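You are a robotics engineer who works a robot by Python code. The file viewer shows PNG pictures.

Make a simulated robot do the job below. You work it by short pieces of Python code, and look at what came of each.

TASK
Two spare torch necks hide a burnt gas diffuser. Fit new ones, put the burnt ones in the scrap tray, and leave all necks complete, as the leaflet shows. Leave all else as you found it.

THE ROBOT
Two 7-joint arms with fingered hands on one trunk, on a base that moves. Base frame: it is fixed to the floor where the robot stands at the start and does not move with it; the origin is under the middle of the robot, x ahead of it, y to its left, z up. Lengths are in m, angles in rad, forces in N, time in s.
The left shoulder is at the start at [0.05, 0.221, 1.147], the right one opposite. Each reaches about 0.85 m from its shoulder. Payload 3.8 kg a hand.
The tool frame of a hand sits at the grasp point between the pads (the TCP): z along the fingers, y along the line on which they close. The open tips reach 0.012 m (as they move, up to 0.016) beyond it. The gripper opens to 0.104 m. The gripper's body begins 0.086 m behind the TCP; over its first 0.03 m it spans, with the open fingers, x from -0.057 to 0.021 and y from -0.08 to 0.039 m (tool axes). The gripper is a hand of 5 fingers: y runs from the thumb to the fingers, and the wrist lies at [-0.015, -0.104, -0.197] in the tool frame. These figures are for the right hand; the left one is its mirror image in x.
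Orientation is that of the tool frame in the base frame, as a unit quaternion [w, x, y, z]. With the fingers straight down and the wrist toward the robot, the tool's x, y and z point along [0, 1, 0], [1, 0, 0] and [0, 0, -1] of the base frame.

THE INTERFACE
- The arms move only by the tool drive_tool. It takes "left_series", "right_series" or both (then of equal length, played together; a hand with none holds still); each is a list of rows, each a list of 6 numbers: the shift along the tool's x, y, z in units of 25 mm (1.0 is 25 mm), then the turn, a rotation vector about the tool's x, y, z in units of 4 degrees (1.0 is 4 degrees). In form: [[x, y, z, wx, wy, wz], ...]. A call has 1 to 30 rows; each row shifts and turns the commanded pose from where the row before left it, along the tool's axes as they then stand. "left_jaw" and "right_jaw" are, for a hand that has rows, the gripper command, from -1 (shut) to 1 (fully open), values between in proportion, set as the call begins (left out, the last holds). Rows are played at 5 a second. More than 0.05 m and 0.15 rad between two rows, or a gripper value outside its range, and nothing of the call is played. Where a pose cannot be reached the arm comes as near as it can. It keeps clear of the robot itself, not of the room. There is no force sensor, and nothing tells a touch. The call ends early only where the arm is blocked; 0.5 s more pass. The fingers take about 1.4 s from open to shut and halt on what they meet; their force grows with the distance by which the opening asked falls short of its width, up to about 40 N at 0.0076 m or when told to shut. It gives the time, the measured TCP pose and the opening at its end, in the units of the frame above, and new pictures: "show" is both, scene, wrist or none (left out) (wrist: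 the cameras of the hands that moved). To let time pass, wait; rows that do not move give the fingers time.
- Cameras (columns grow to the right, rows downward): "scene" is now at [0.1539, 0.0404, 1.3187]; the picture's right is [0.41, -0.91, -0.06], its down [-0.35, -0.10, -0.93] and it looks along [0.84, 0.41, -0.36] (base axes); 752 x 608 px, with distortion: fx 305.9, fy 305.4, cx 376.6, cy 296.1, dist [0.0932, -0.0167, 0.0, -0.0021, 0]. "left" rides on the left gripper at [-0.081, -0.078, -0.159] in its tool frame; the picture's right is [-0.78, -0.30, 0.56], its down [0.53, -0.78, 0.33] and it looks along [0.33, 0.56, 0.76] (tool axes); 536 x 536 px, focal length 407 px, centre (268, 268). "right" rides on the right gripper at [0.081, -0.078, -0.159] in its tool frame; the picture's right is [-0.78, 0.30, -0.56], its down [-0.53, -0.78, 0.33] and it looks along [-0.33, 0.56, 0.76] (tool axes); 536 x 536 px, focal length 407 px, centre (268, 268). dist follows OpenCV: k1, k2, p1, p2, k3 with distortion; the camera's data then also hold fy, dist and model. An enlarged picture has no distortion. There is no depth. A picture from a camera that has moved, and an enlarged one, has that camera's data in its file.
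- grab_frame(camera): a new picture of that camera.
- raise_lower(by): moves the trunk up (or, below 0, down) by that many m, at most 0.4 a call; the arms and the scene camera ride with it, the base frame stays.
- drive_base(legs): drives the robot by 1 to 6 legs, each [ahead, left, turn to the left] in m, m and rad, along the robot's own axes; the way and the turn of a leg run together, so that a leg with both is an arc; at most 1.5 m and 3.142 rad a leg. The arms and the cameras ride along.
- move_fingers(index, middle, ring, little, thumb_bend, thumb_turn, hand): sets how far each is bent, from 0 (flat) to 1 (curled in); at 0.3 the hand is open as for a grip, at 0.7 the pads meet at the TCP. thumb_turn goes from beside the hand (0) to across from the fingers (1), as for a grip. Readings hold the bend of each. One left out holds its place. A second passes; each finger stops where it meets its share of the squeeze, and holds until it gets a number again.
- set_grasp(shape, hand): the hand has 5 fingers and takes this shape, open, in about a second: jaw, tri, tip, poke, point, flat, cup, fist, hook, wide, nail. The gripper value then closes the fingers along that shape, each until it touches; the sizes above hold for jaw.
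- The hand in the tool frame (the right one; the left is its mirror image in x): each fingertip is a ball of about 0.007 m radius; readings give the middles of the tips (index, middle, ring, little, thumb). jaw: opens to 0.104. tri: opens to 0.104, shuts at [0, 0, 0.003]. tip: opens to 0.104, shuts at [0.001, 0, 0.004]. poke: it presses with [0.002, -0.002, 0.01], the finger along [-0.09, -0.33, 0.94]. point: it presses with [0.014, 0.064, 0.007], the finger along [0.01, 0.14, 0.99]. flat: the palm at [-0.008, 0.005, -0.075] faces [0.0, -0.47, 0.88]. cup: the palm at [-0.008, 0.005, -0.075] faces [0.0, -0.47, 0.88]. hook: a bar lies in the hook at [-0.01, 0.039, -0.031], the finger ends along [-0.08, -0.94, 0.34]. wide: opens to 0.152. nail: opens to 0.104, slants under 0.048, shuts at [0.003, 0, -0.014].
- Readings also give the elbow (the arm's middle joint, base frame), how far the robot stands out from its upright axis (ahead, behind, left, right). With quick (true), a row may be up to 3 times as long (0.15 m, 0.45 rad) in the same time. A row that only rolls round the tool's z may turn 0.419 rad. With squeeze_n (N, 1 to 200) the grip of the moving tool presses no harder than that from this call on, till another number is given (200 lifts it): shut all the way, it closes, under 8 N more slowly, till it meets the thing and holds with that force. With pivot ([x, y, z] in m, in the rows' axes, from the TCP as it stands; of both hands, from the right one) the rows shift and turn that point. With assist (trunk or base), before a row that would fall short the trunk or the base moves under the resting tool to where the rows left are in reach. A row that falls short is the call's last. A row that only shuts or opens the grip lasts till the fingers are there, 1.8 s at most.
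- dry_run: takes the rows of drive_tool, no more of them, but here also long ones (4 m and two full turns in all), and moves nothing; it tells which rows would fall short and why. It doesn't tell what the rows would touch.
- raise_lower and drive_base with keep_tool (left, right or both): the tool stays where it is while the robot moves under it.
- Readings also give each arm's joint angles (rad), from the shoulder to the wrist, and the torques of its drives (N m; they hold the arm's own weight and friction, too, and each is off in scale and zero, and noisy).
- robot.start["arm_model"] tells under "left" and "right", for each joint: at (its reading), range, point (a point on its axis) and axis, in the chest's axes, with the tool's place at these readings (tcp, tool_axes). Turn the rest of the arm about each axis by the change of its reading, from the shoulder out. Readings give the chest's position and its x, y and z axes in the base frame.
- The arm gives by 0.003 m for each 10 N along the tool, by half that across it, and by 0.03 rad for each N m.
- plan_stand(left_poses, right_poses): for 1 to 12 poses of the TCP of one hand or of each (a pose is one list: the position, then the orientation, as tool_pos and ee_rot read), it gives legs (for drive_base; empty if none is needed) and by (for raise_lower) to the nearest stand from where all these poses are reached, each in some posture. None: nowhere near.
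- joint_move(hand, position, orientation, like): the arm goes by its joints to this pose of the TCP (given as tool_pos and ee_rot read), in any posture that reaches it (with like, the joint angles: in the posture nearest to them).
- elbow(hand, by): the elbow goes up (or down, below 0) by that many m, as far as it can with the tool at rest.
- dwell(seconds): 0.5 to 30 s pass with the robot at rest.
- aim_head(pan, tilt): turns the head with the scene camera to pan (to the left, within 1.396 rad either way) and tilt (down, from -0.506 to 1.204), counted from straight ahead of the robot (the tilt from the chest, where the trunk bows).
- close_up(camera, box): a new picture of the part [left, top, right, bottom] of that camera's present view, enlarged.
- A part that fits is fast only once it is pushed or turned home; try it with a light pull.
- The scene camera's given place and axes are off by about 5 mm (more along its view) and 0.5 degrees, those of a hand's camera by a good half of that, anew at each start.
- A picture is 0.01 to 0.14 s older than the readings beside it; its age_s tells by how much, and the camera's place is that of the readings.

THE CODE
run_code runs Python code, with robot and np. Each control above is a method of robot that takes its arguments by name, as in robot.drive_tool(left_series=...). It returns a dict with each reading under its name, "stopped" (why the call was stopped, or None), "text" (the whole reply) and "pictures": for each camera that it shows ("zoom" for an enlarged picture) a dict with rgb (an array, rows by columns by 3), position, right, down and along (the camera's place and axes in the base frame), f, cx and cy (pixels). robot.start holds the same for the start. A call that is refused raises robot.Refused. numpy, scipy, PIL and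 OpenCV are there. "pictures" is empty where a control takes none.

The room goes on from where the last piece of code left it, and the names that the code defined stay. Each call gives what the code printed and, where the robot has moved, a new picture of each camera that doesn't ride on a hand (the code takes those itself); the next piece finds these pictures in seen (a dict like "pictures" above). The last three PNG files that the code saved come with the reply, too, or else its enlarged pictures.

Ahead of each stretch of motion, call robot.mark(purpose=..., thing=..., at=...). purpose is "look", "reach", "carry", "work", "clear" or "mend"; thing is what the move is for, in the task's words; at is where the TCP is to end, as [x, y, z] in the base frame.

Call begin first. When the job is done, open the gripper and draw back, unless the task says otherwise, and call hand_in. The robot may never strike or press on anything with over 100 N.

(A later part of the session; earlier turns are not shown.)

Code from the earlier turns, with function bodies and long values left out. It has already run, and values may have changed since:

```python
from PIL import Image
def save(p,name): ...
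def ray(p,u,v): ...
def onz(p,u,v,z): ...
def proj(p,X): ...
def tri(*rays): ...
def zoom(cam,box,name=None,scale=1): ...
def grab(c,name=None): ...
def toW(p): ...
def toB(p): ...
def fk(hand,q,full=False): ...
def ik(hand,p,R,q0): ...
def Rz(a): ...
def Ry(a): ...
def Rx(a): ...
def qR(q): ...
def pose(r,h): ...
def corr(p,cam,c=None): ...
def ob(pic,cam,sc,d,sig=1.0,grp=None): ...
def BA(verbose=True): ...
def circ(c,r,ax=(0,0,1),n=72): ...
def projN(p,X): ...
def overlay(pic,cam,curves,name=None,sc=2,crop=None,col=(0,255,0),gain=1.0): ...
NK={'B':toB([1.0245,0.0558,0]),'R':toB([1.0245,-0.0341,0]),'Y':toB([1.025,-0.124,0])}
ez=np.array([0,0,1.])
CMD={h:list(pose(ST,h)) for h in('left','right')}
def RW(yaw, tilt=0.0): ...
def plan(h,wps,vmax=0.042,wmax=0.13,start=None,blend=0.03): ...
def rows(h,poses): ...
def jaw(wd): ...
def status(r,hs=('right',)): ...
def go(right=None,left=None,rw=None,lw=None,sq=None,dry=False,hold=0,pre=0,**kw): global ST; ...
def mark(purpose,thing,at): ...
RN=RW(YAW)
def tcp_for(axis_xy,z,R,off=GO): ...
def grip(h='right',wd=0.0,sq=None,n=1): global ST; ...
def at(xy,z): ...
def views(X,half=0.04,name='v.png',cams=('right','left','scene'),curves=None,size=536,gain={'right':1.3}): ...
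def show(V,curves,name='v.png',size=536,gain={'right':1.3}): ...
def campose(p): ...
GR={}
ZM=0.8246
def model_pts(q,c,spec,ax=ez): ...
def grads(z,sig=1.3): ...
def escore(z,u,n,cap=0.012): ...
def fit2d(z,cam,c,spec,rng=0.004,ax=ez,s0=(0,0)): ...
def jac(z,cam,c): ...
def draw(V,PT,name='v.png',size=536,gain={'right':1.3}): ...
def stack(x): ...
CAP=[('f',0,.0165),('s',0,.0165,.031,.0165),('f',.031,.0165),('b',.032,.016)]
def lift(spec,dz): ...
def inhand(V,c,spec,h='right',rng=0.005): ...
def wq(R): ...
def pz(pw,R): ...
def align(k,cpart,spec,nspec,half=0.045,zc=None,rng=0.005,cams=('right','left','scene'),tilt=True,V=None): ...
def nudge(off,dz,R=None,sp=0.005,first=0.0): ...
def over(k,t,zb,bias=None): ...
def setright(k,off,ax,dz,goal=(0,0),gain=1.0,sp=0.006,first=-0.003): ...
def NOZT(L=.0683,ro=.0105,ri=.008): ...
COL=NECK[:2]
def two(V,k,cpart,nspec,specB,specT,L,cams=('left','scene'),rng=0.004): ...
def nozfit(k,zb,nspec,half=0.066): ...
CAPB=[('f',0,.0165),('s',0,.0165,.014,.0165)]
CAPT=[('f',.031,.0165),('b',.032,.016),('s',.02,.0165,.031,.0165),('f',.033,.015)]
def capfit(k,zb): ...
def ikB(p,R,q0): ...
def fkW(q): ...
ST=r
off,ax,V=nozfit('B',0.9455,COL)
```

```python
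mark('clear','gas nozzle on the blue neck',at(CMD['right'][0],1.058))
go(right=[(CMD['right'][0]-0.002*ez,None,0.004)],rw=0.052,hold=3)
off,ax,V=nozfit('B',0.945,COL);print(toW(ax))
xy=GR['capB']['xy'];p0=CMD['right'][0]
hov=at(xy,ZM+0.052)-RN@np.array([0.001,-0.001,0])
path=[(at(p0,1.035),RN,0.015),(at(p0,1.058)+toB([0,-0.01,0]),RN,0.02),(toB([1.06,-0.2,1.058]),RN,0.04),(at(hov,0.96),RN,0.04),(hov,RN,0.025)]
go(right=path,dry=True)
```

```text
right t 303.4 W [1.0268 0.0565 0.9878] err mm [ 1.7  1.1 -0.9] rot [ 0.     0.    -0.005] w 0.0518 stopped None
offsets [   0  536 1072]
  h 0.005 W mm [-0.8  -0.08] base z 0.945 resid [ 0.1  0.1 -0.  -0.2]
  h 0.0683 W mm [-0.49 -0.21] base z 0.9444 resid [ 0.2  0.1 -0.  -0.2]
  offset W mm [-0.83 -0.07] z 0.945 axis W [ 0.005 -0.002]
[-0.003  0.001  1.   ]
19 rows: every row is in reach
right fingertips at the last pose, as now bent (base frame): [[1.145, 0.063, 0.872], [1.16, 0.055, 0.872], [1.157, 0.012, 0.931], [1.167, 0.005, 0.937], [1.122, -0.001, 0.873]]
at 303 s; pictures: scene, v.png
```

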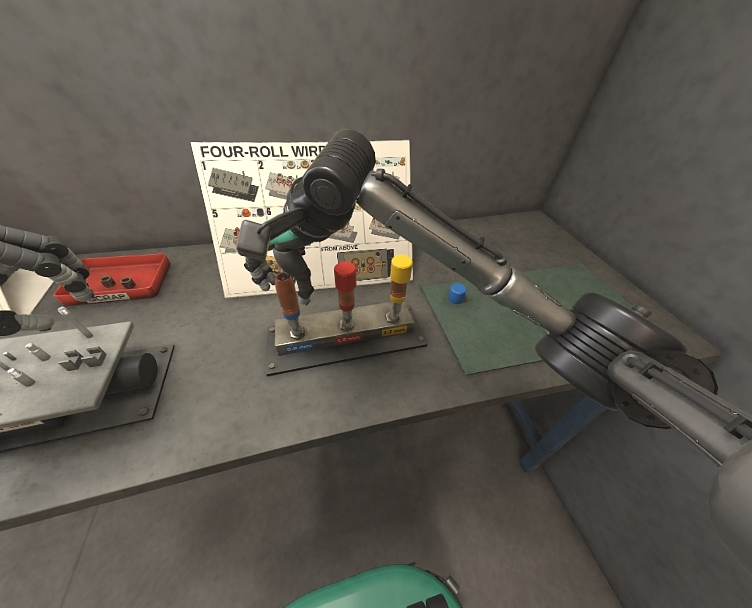

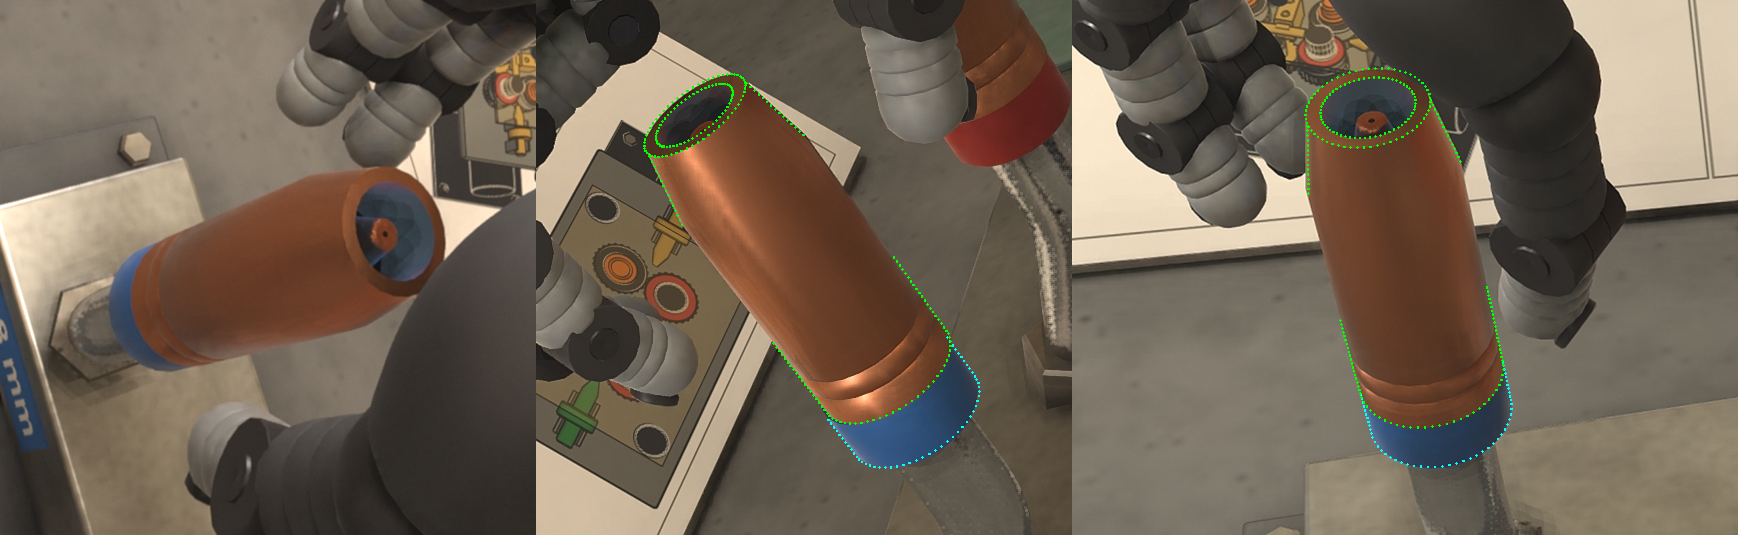

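```python
mark('reach','cap of the blue neck',hov)
go(right=path)
V=views(at(xy,ZM+0.02),0.045,cams=('right','scene'))
t,X,u,sc=inhand(V,at(xy,ZM),CAP);print(np.round(t*1000,1),np.round(toW(X),4),sc)
draw(V,{'right':[(u,(0,255,0))],'scene':[]})
```

```text
right t 307.7 W [ 1.101  -0.2902  0.8751] err mm [ 0.7 -0.1 -1.5] rot [ 0.001 -0.003  0.001] w 0.0519 stopped None
offsets [  0 536]
[ 2.1 -3.  52. ] [ 1.0987 -0.2904  0.8246] 1.2363536479299748
at 308 s; pictures: scene, v.png
```

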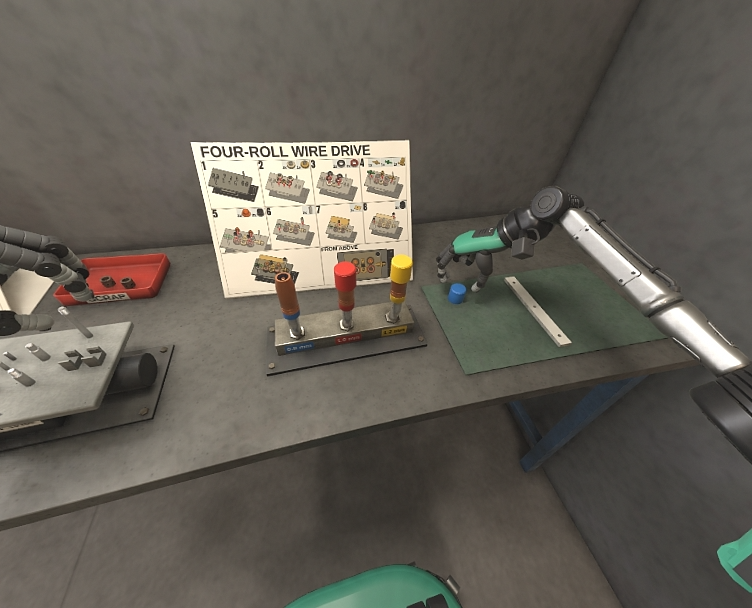

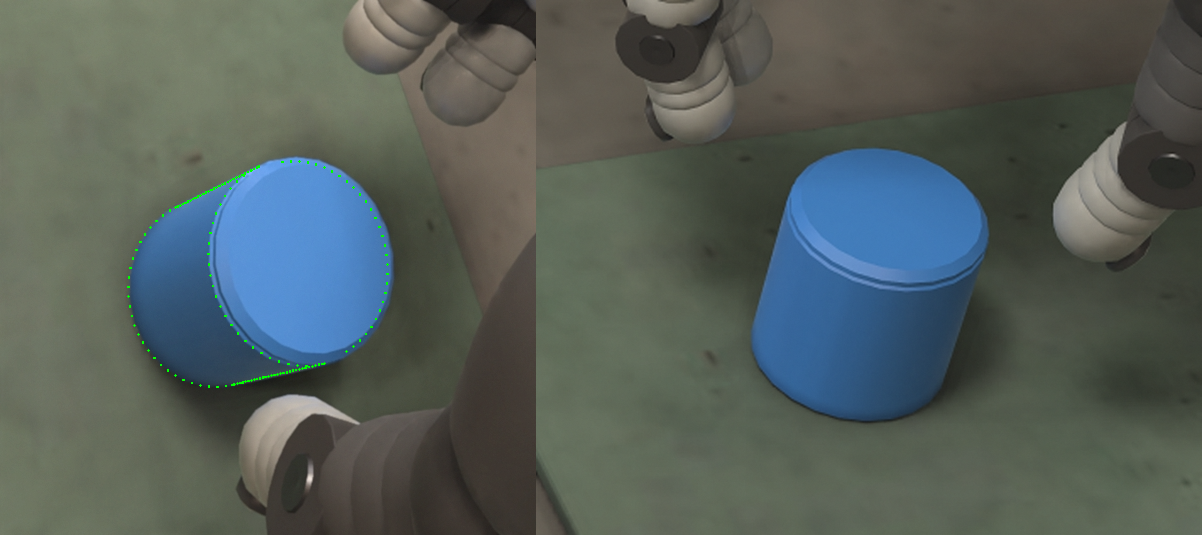

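```python
p=CMD['right'][0]+0.8*RN@np.array([t[0]-0.001,t[1]+0.001,0]);p=at(p,ZM+0.0222)
mark('reach','cap of the blue neck',p)
go(right=[(p,RN,0.012)])
V=views(at(xy,ZM+0.02),0.045,cams=('right','scene'))
t,X,u,sc=inhand(V,at(xy,ZM),CAP);print(np.round(t*1000,1),np.round(toW(X),4),sc)
draw(V,{'right':[(u,(0,255,0))],'scene':[]})
```

```text
right t 309.0 W [ 1.0993 -0.2908  0.8473] err mm [ 0.8 -0.3  0.5] rot [-0.001 -0.002  0.001] w 0.0519 stopped None
offsets [  0 536]
[ 0.3 -0.1 23.6] [ 1.0999 -0.2911  0.8246] 1.229594856686698
at 309 s; pictures: scene, v.png
```

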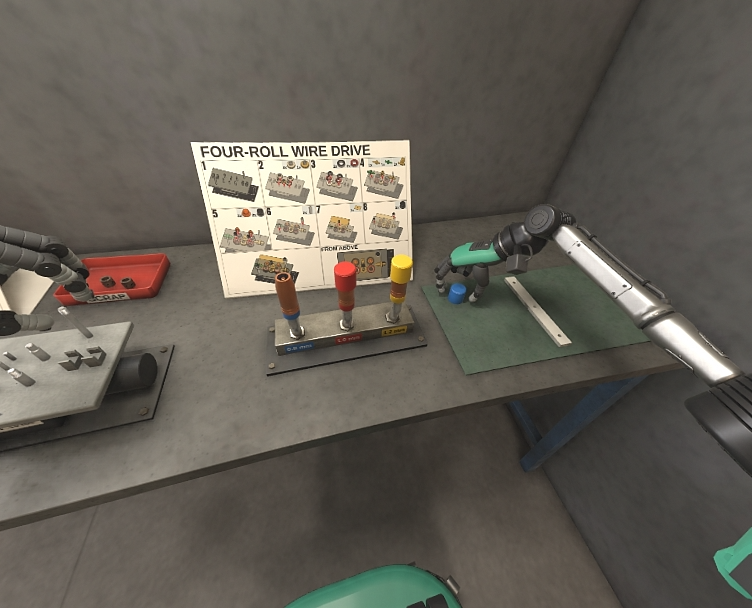

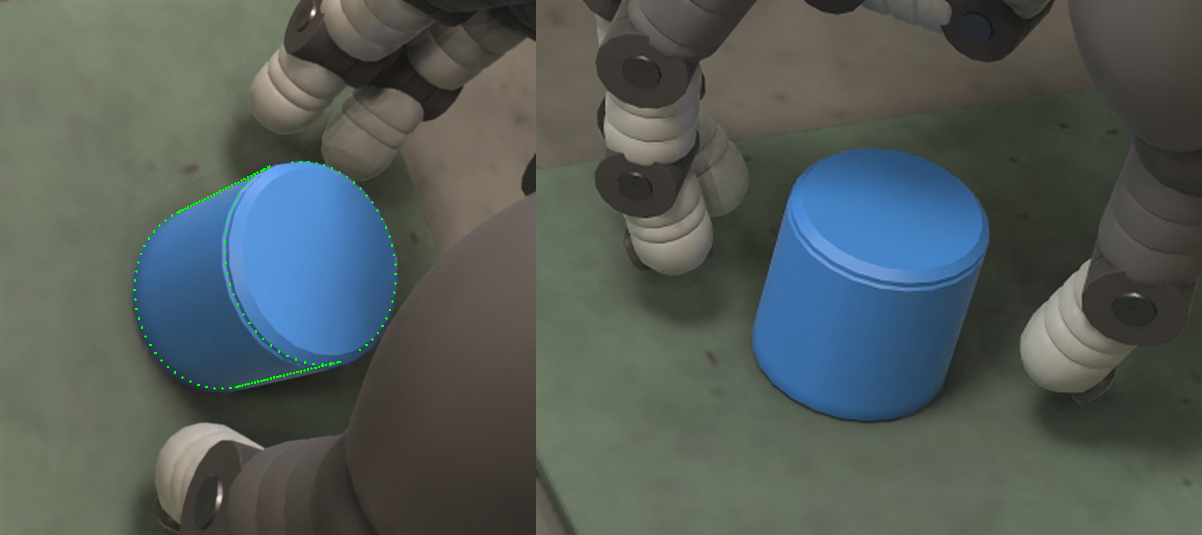

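```python
grip(sq=18)
z0=ST['right_tool_pos'][2];p=CMD['right'][0]
mark('carry','cap of the blue neck',over('B',t,1.018))
go(right=[(p+0.02*ez,RN,0.008)])
zb=ZM+ST['right_tool_pos'][2]-z0
V=views(at(xy,zb+0.02),0.045,cams=('right','scene'))
t,X,u,sc=inhand(V,at(xy,zb),CAP);print(np.round(t*1000,1),np.round(toW(X),4),sc)
print(ST['right_fingertips'])
draw(V,{'right':[(u,(0,255,0))],'scene':[]})
```

```text
right t 310.5 W [ 1.0995 -0.2911  0.847 ] err mm [ 0.9 -0.5  0.2] rot [-0.001 -0.002  0.001] w 0.0251 stopped None
 tips [0.0091, 0.0181, 0.0042] [-0.0084, 0.0166, 0.004] [-0.0005, -0.0232, 0.0035]
right t 311.8 W [ 1.1007 -0.2903  0.8665] err mm [ 2.2  0.3 -0.3] rot [-0.001 -0.002  0.001] w 0.0237 stopped None
offsets [  0 536]
[ 1.8 -2.1 22.7] [ 1.097  -0.2911  0.8441] 1.0131050158951591
[[0.0091, 0.0181, 0.0042], [-0.0084, 0.0166, 0.004], [-0.025, -0.0059, -0.0652], [-0.0363, -0.0061, -0.071], [-0.0005, -0.0232, 0.0035]]
at 312 s; pictures: scene, v.png
```

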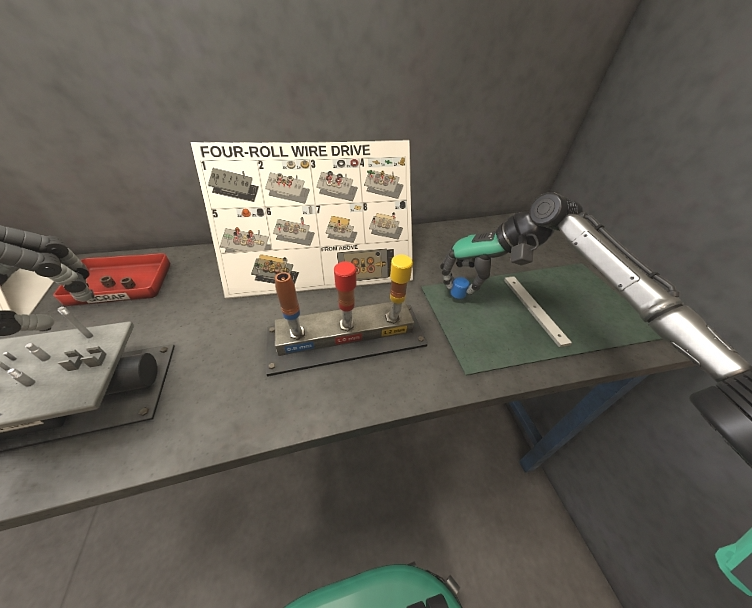

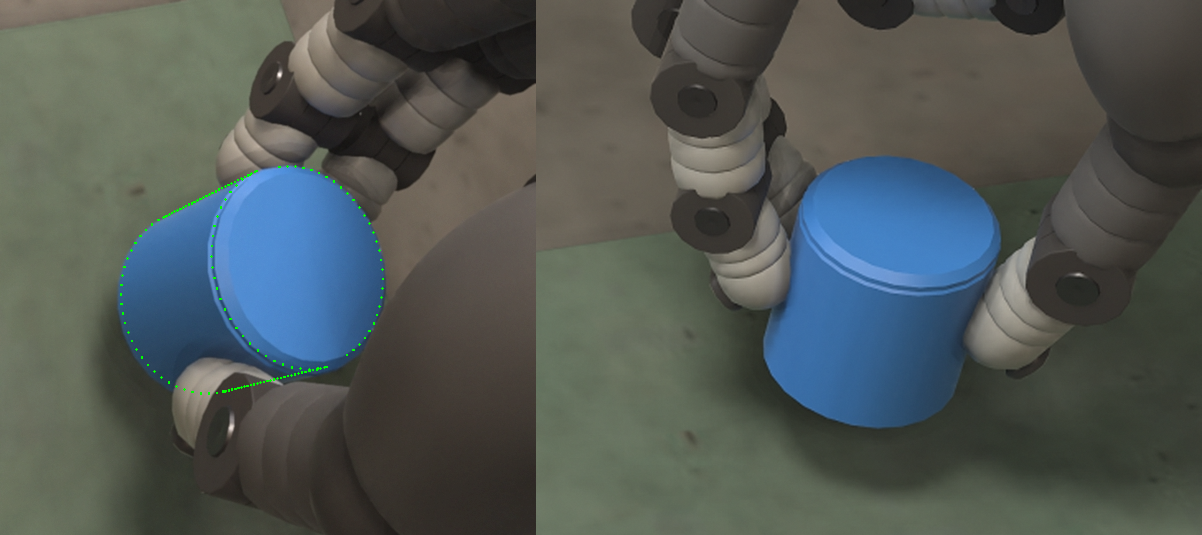

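```python
p0=CMD['right'][0];pt=over('B',t,1.018,bias=(-0.0007,-0.0012))
path=[(at(p0,0.97),RN,0.03),(toB([1.06,-0.22,1.066]),RN,0.04),(at(pt,1.066)+toB([0.003,-0.02,0]),RN,0.04),(at(pt,1.055),RN,0.02),(pt,RN,0.01)]
r=go(right=path,dry=True)
if 'every row is in reach' in r['text']:
    mark('carry','cap of the blue neck',pt)
    go(right=path);print(ST['right_joint angles'])
    off,ax,V=capfit('B',1.018);print(toW(ax))
```

```text
17 rows: every row is in reach
right fingertips at the last pose, as now bent (base frame): [[0.973, 0.361, 1.035], [0.988, 0.352, 1.035], [0.991, 0.324, 1.104], [1.002, 0.319, 1.109], [0.961, 0.321, 1.036]]
right t 315.7 W [1.0282 0.058  1.0396] err mm [ 0.1  2.6 -0.3] rot [-0.001 -0.002  0.001] w 0.0225 stopped None
[1.164, 0.361, -0.81, 1.805, 0.951, -1.555, 0.271]
offsets [   0  536 1072]
  h 0.005 W mm [-0.05  0.93] base z 1.0174 resid [ 0.3  0.1 -0.1 -0.3]
  h 0.032 W mm [0.38 0.75] base z 1.0184 resid [ 0.3  0.1 -0.1 -0.3]
  offset W mm [-0.12  0.97] z 1.0174 axis W [ 0.015 -0.007]
[ 0.0152 -0.0066  0.9999]
at 316 s; pictures: scene, v.png
```

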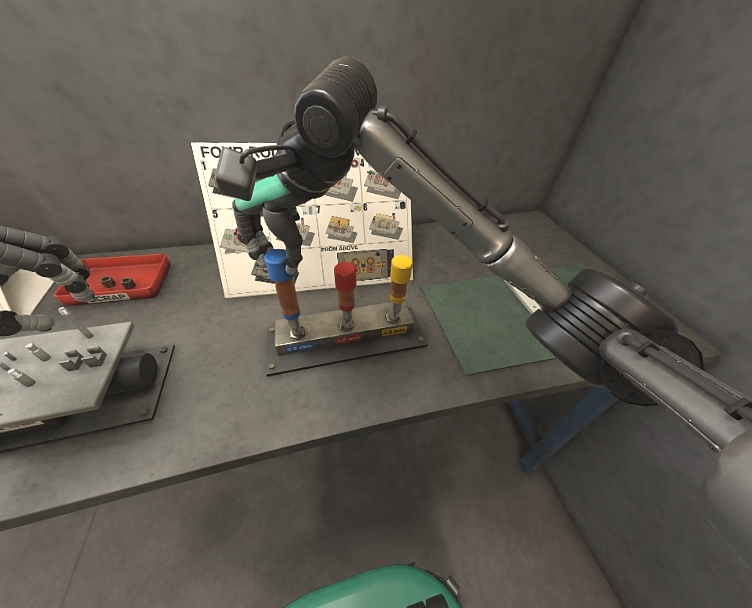

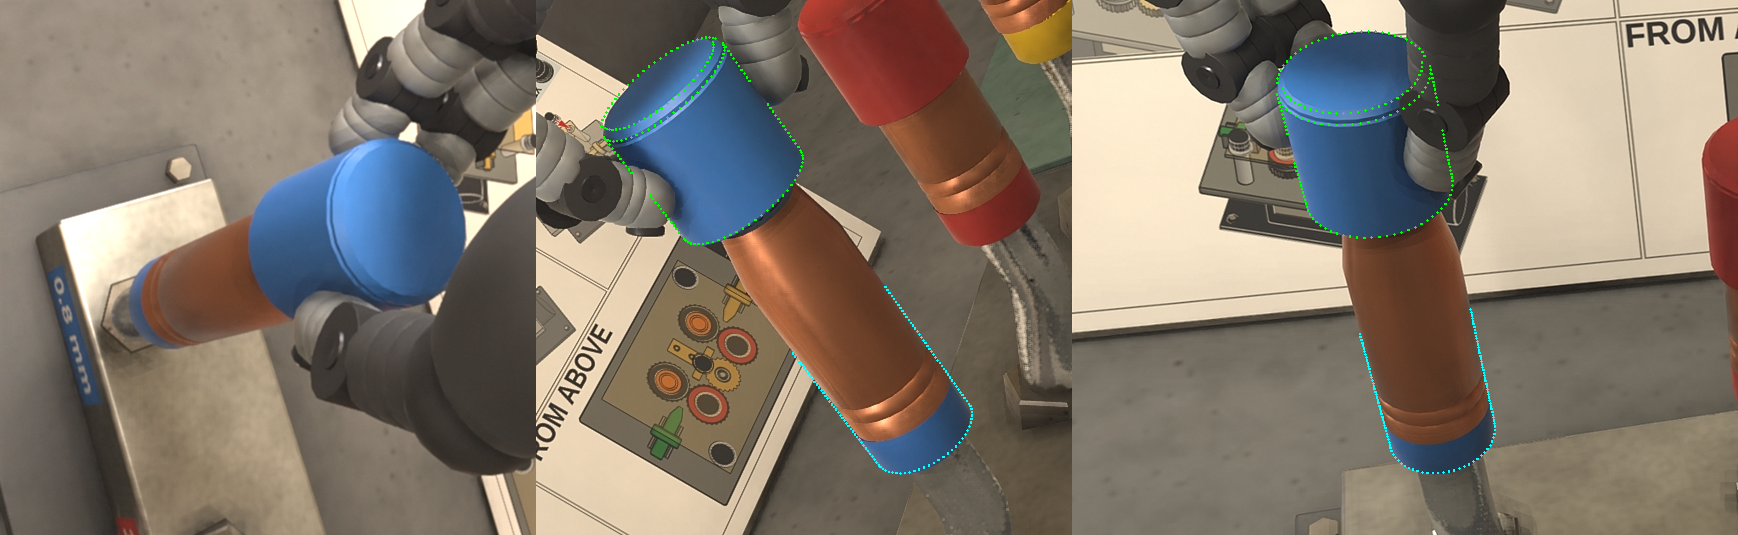

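```python
mark('work','cap onto the blue neck',at(CMD['right'][0],CMD['right'][0][2]-0.0365))
setright('B',off,ez+(ax-ez)*0.4,-0.019,gain=0.2,sp=0.007)
off,ax,V=capfit('B',0.9985);print(toW(ax))
```

```text
right t 316.9 W [1.0294 0.0554 1.0204] err mm [ 1.4  0.1 -0.5] rot [0.002 0.004 0.001] w 0.0225 stopped None
offsets [   0  536 1072]
  h 0.005 W mm [ 0.44 -1.06] base z 0.9975 resid [ 0.4  0.1 -0.1 -0.4]
  h 0.032 W mm [ 1.37 -1.53] base z 0.998 resid [ 0.2  0.1 -0.  -0.2]
  offset W mm [ 0.27 -0.98] z 0.9975 axis W [ 0.034 -0.017]
[ 0.0339 -0.017   0.9993]
at 317 s; pictures: scene, v.png
```

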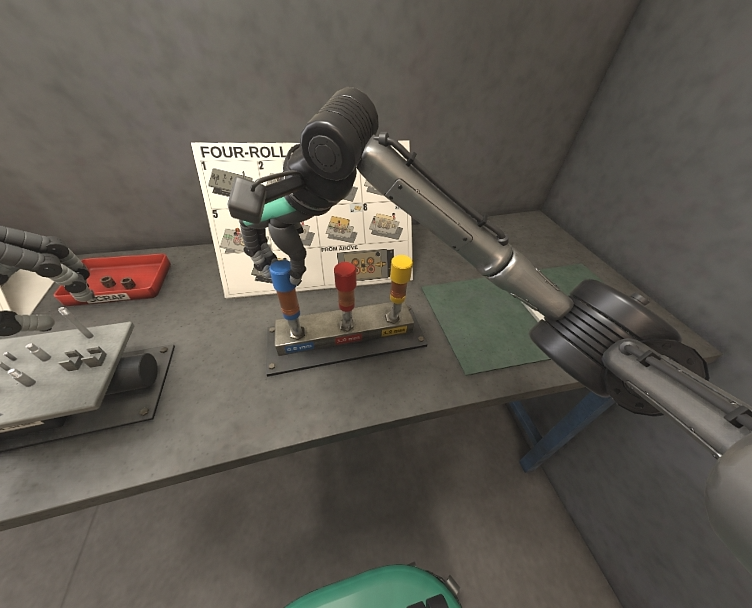

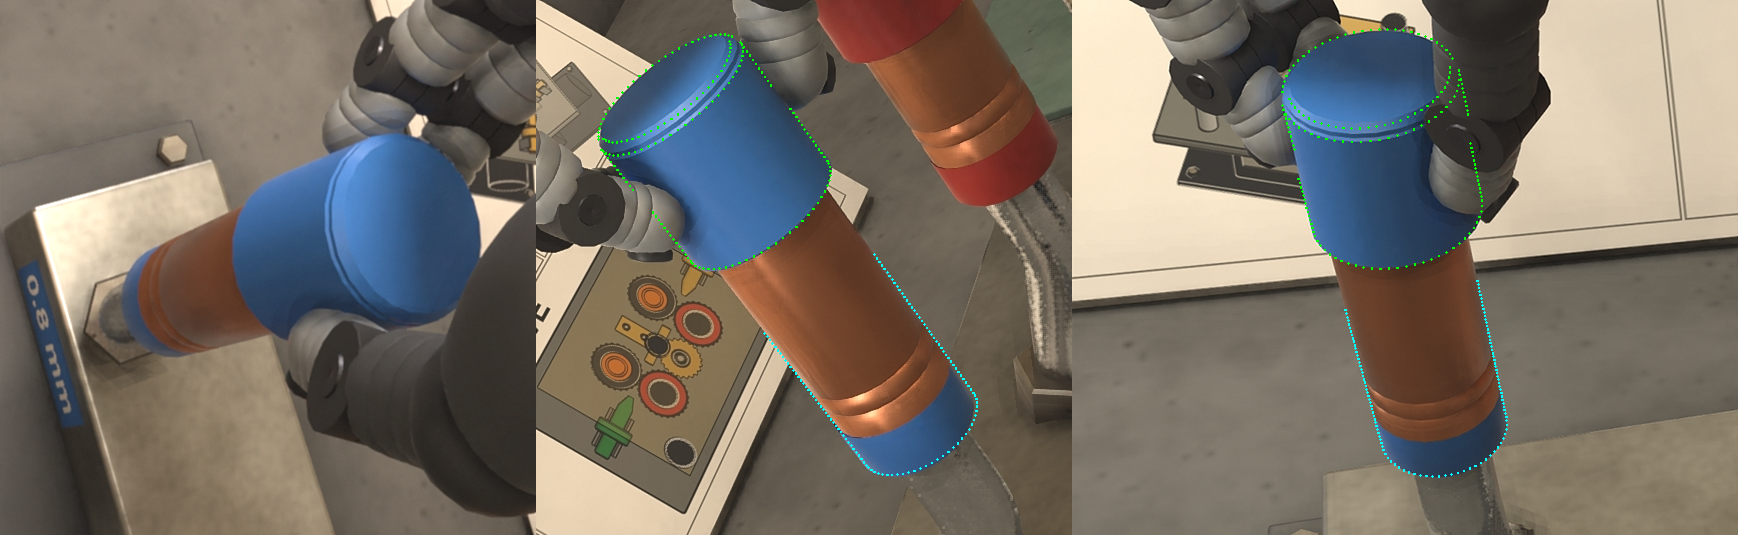

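```python
setright('B',off,ez+(ax-ez)*0.6,-0.0172,gain=0.8,sp=0.005,first=-0.002)
off,ax,V=capfit('B',0.9815);print(toW(ax))
```

```text
right t 318.3 W [1.0283 0.0584 1.0036] err mm [ 1.   2.1 -0.1] rot [ 0.    -0.003  0.001] w 0.0225 stopped None
offsets [   0  536 1072]
  h 0.005 W mm [0.24 0.25] base z 0.981 resid [ 0.3  0.1 -0.  -0.3]
  h 0.032 W mm [0.58 0.27] base z 0.982 resid [ 0.3  0.1 -0.  -0.3]
  offset W mm [0.18 0.25] z 0.981 axis W [0.012 0.001]
[0.0121 0.0006 0.9999]
at 318 s; pictures: scene, v.png
```

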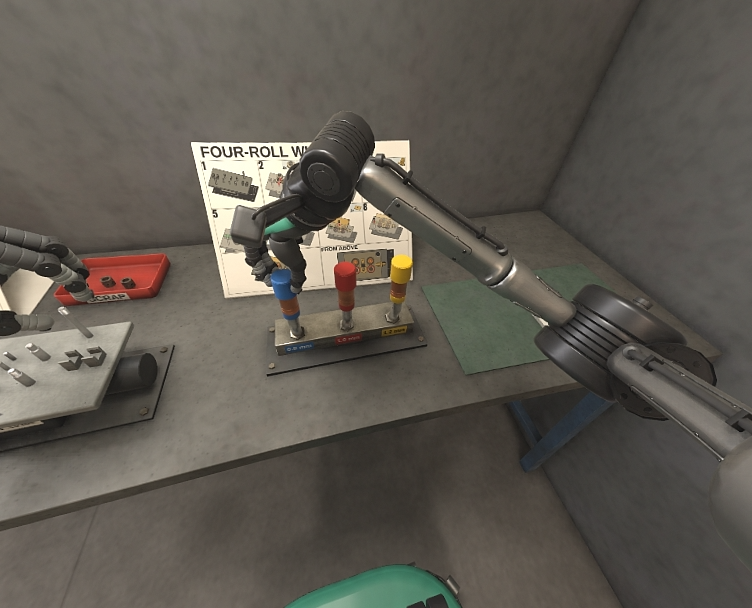

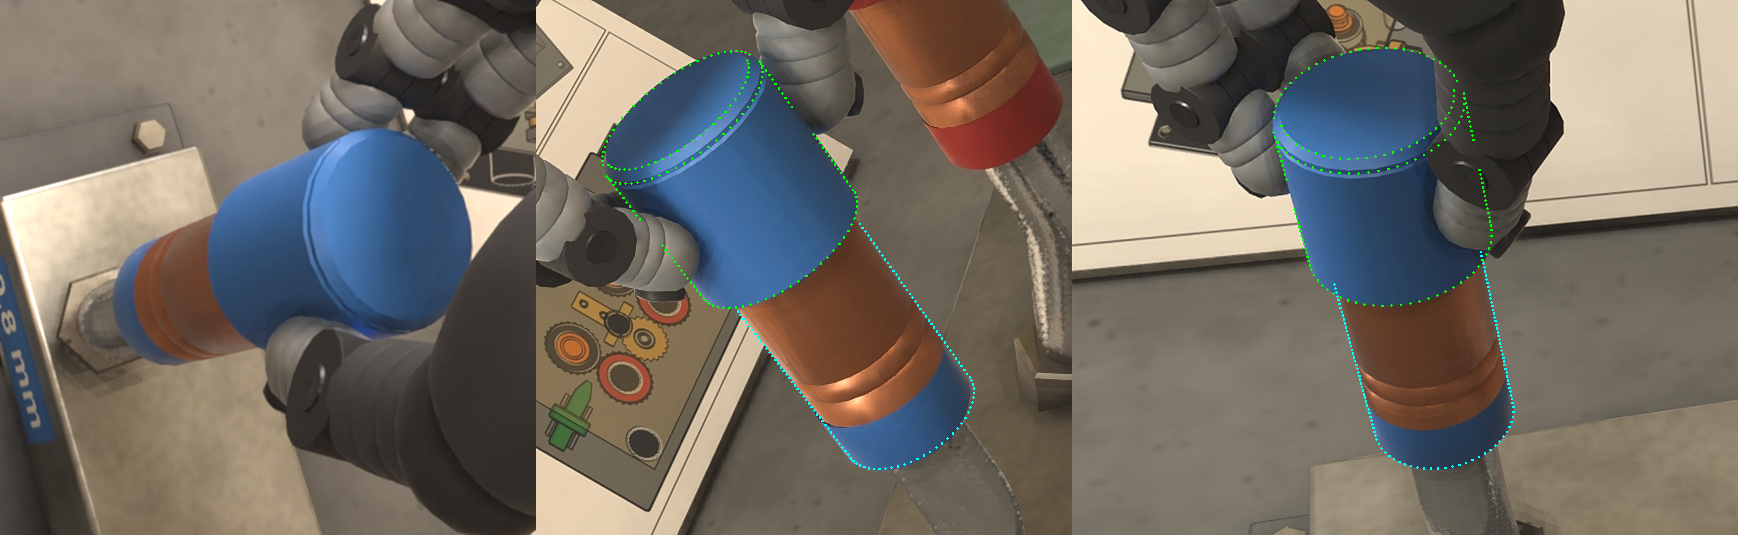

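```python
mark('clear','cap on the blue neck',at(CMD['right'][0],1.07))
grip(wd=0.054)
V=views(at(NK['B'],0.974),0.05)
off,ax=two(V,'B',at(NK['B'],0.9817),COL,CAPB,CAPT,.032)
print(np.round(toW(CMD['left'][0]),3),np.round(CMD['left'][1],2),ST['left_width'])
```

```text
right t 319.8 W [1.0283 0.0585 1.0032] err mm [ 1.   2.2 -0.5] rot [ 0.001 -0.002  0.001] w 0.0538 stopped None
 tips [0.0086, 0.0336, 0.0042] [-0.0091, 0.0342, 0.0036] [0.0, -0.0361, 0.0038]
offsets [   0  536 1072]
  h 0.005 W mm [-0.3   0.29] base z 0.9812 resid [ 0.2  0.1 -0.  -0.2]
  h 0.032 W mm [-0.21  0.25] base z 0.9825 resid [ 0.3  0.1 -0.1 -0.3]
  offset W mm [-0.32  0.3 ] z 0.9812 axis W [ 0.003 -0.002]
[0.958 0.257 1.069] [[ 0.66  0.67  0.35]
 [ 0.75 -0.58 -0.3 ]
 [-0.    0.46 -0.89]] 0.0276
at 320 s; pictures: scene, v.png
```

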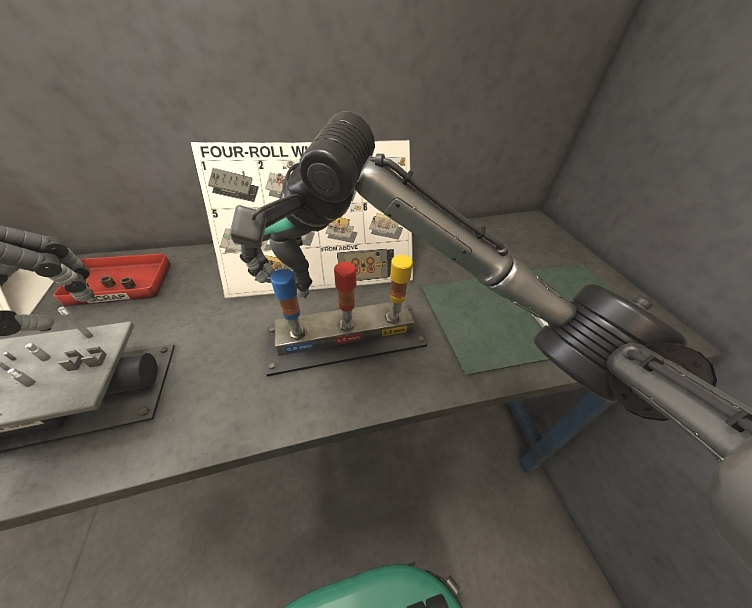

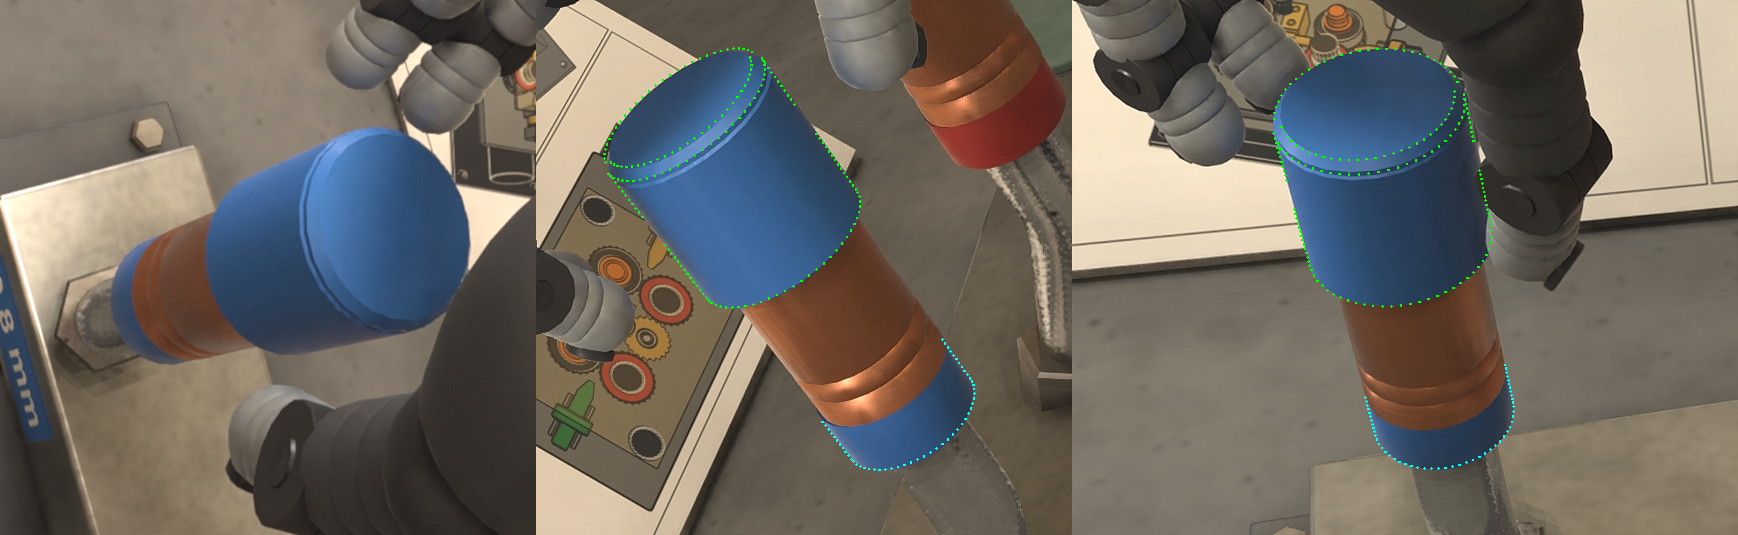

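```python
p0=CMD['right'][0];pl=CMD['left'][0]
pr=toB([0.88,-0.17,1.10]);pl2=toB([0.87,0.31,1.11])
pathR=[(at(p0,1.045),None,0.015),(at(p0,1.07)+toB([-0.015,-0.005,0]),None,0.025),(pr,None,0.035)]
pathL=[(pl2,None,0.012)]
r=go(right=pathR,left=pathL,dry=True)
if 'every row is in reach' in r['text']:
    mark('clear','torch necks',pr)
    go(right=pathR,left=pathL,rw=0.104,lw=0.104)
    p=corr(grab('scene'),'scene')
    zs=[]
    for box in ([255,240,440,385],[40,235,185,320],[410,250,680,385]):
        z=zoom('scene',box);im=Image.fromarray(z['rgb']);zs.append(im)
    for i,im in enumerate(zs): im.save(f'f{i}.png')
```

```text
13 rows: every row is in reach
left fingertips at the last pose, as now bent (base frame): [[0.757, 0.52, 1.115], [0.77, 0.533, 1.116], [0.741, 0.58, 1.155], [0.745, 0.592, 1.161], [0.735, 0.552, 1.097]]
right fingertips at the last pose, as now bent (base frame): [[0.901, 0.118, 1.096], [0.917, 0.109, 1.096], [0.91, 0.067, 1.157], [0.919, 0.06, 1.164], [0.876, 0.052, 1.096]]
right t 322.9 W [ 0.8808 -0.1681  1.1006] err mm [0.8 1.9 0.6] rot [ 0.    -0.003  0.001] w 0.0984 stopped None
left t 322.9 W [0.8715 0.3082 1.1093] err mm [ 1.5 -1.8 -0.7] rot [-0.001 -0.    -0.005] w 0.097 stopped None
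at 323 s; pictures: scene, f0.png, f1.png, f2.png
```

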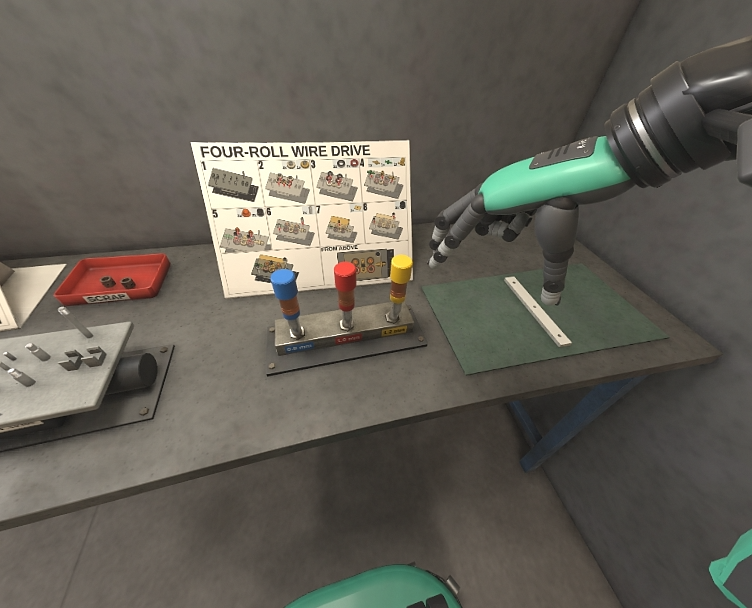

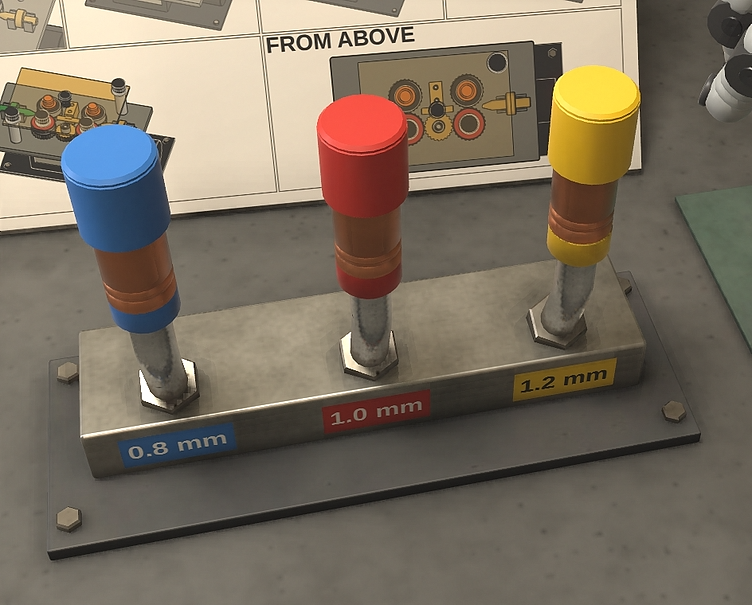

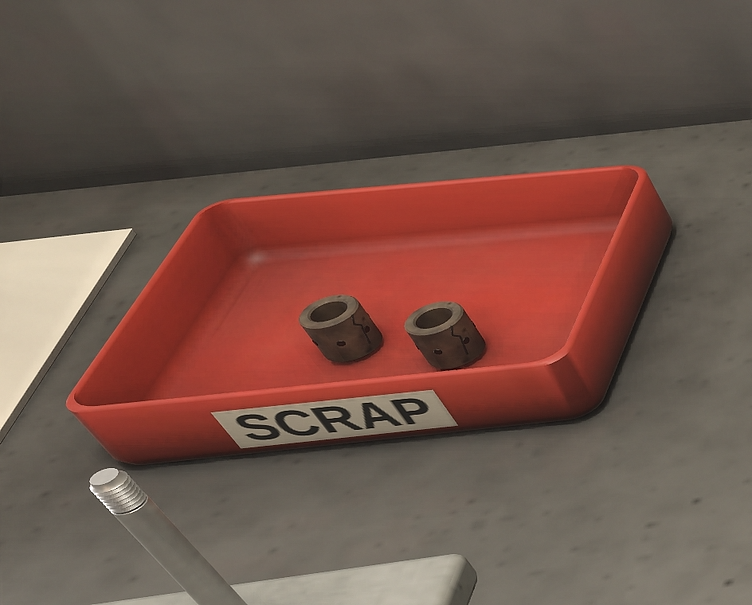

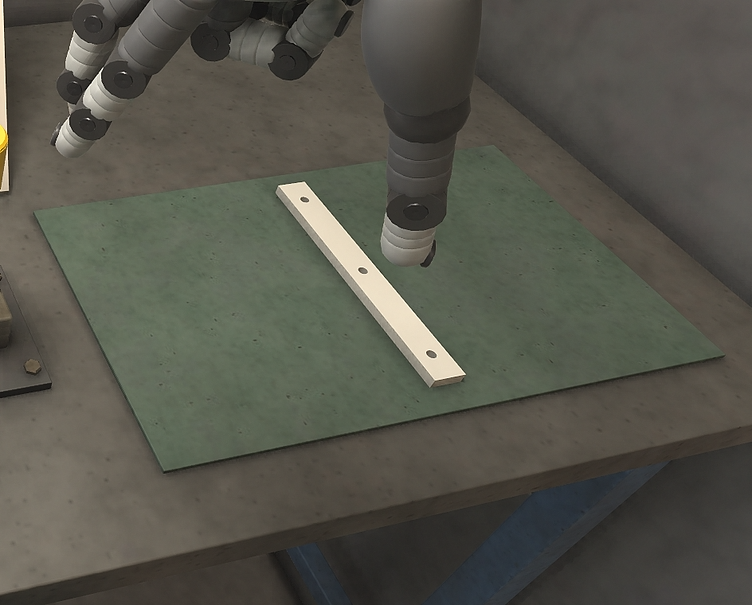

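Request:
hand_in()

```text
Handed in.
```

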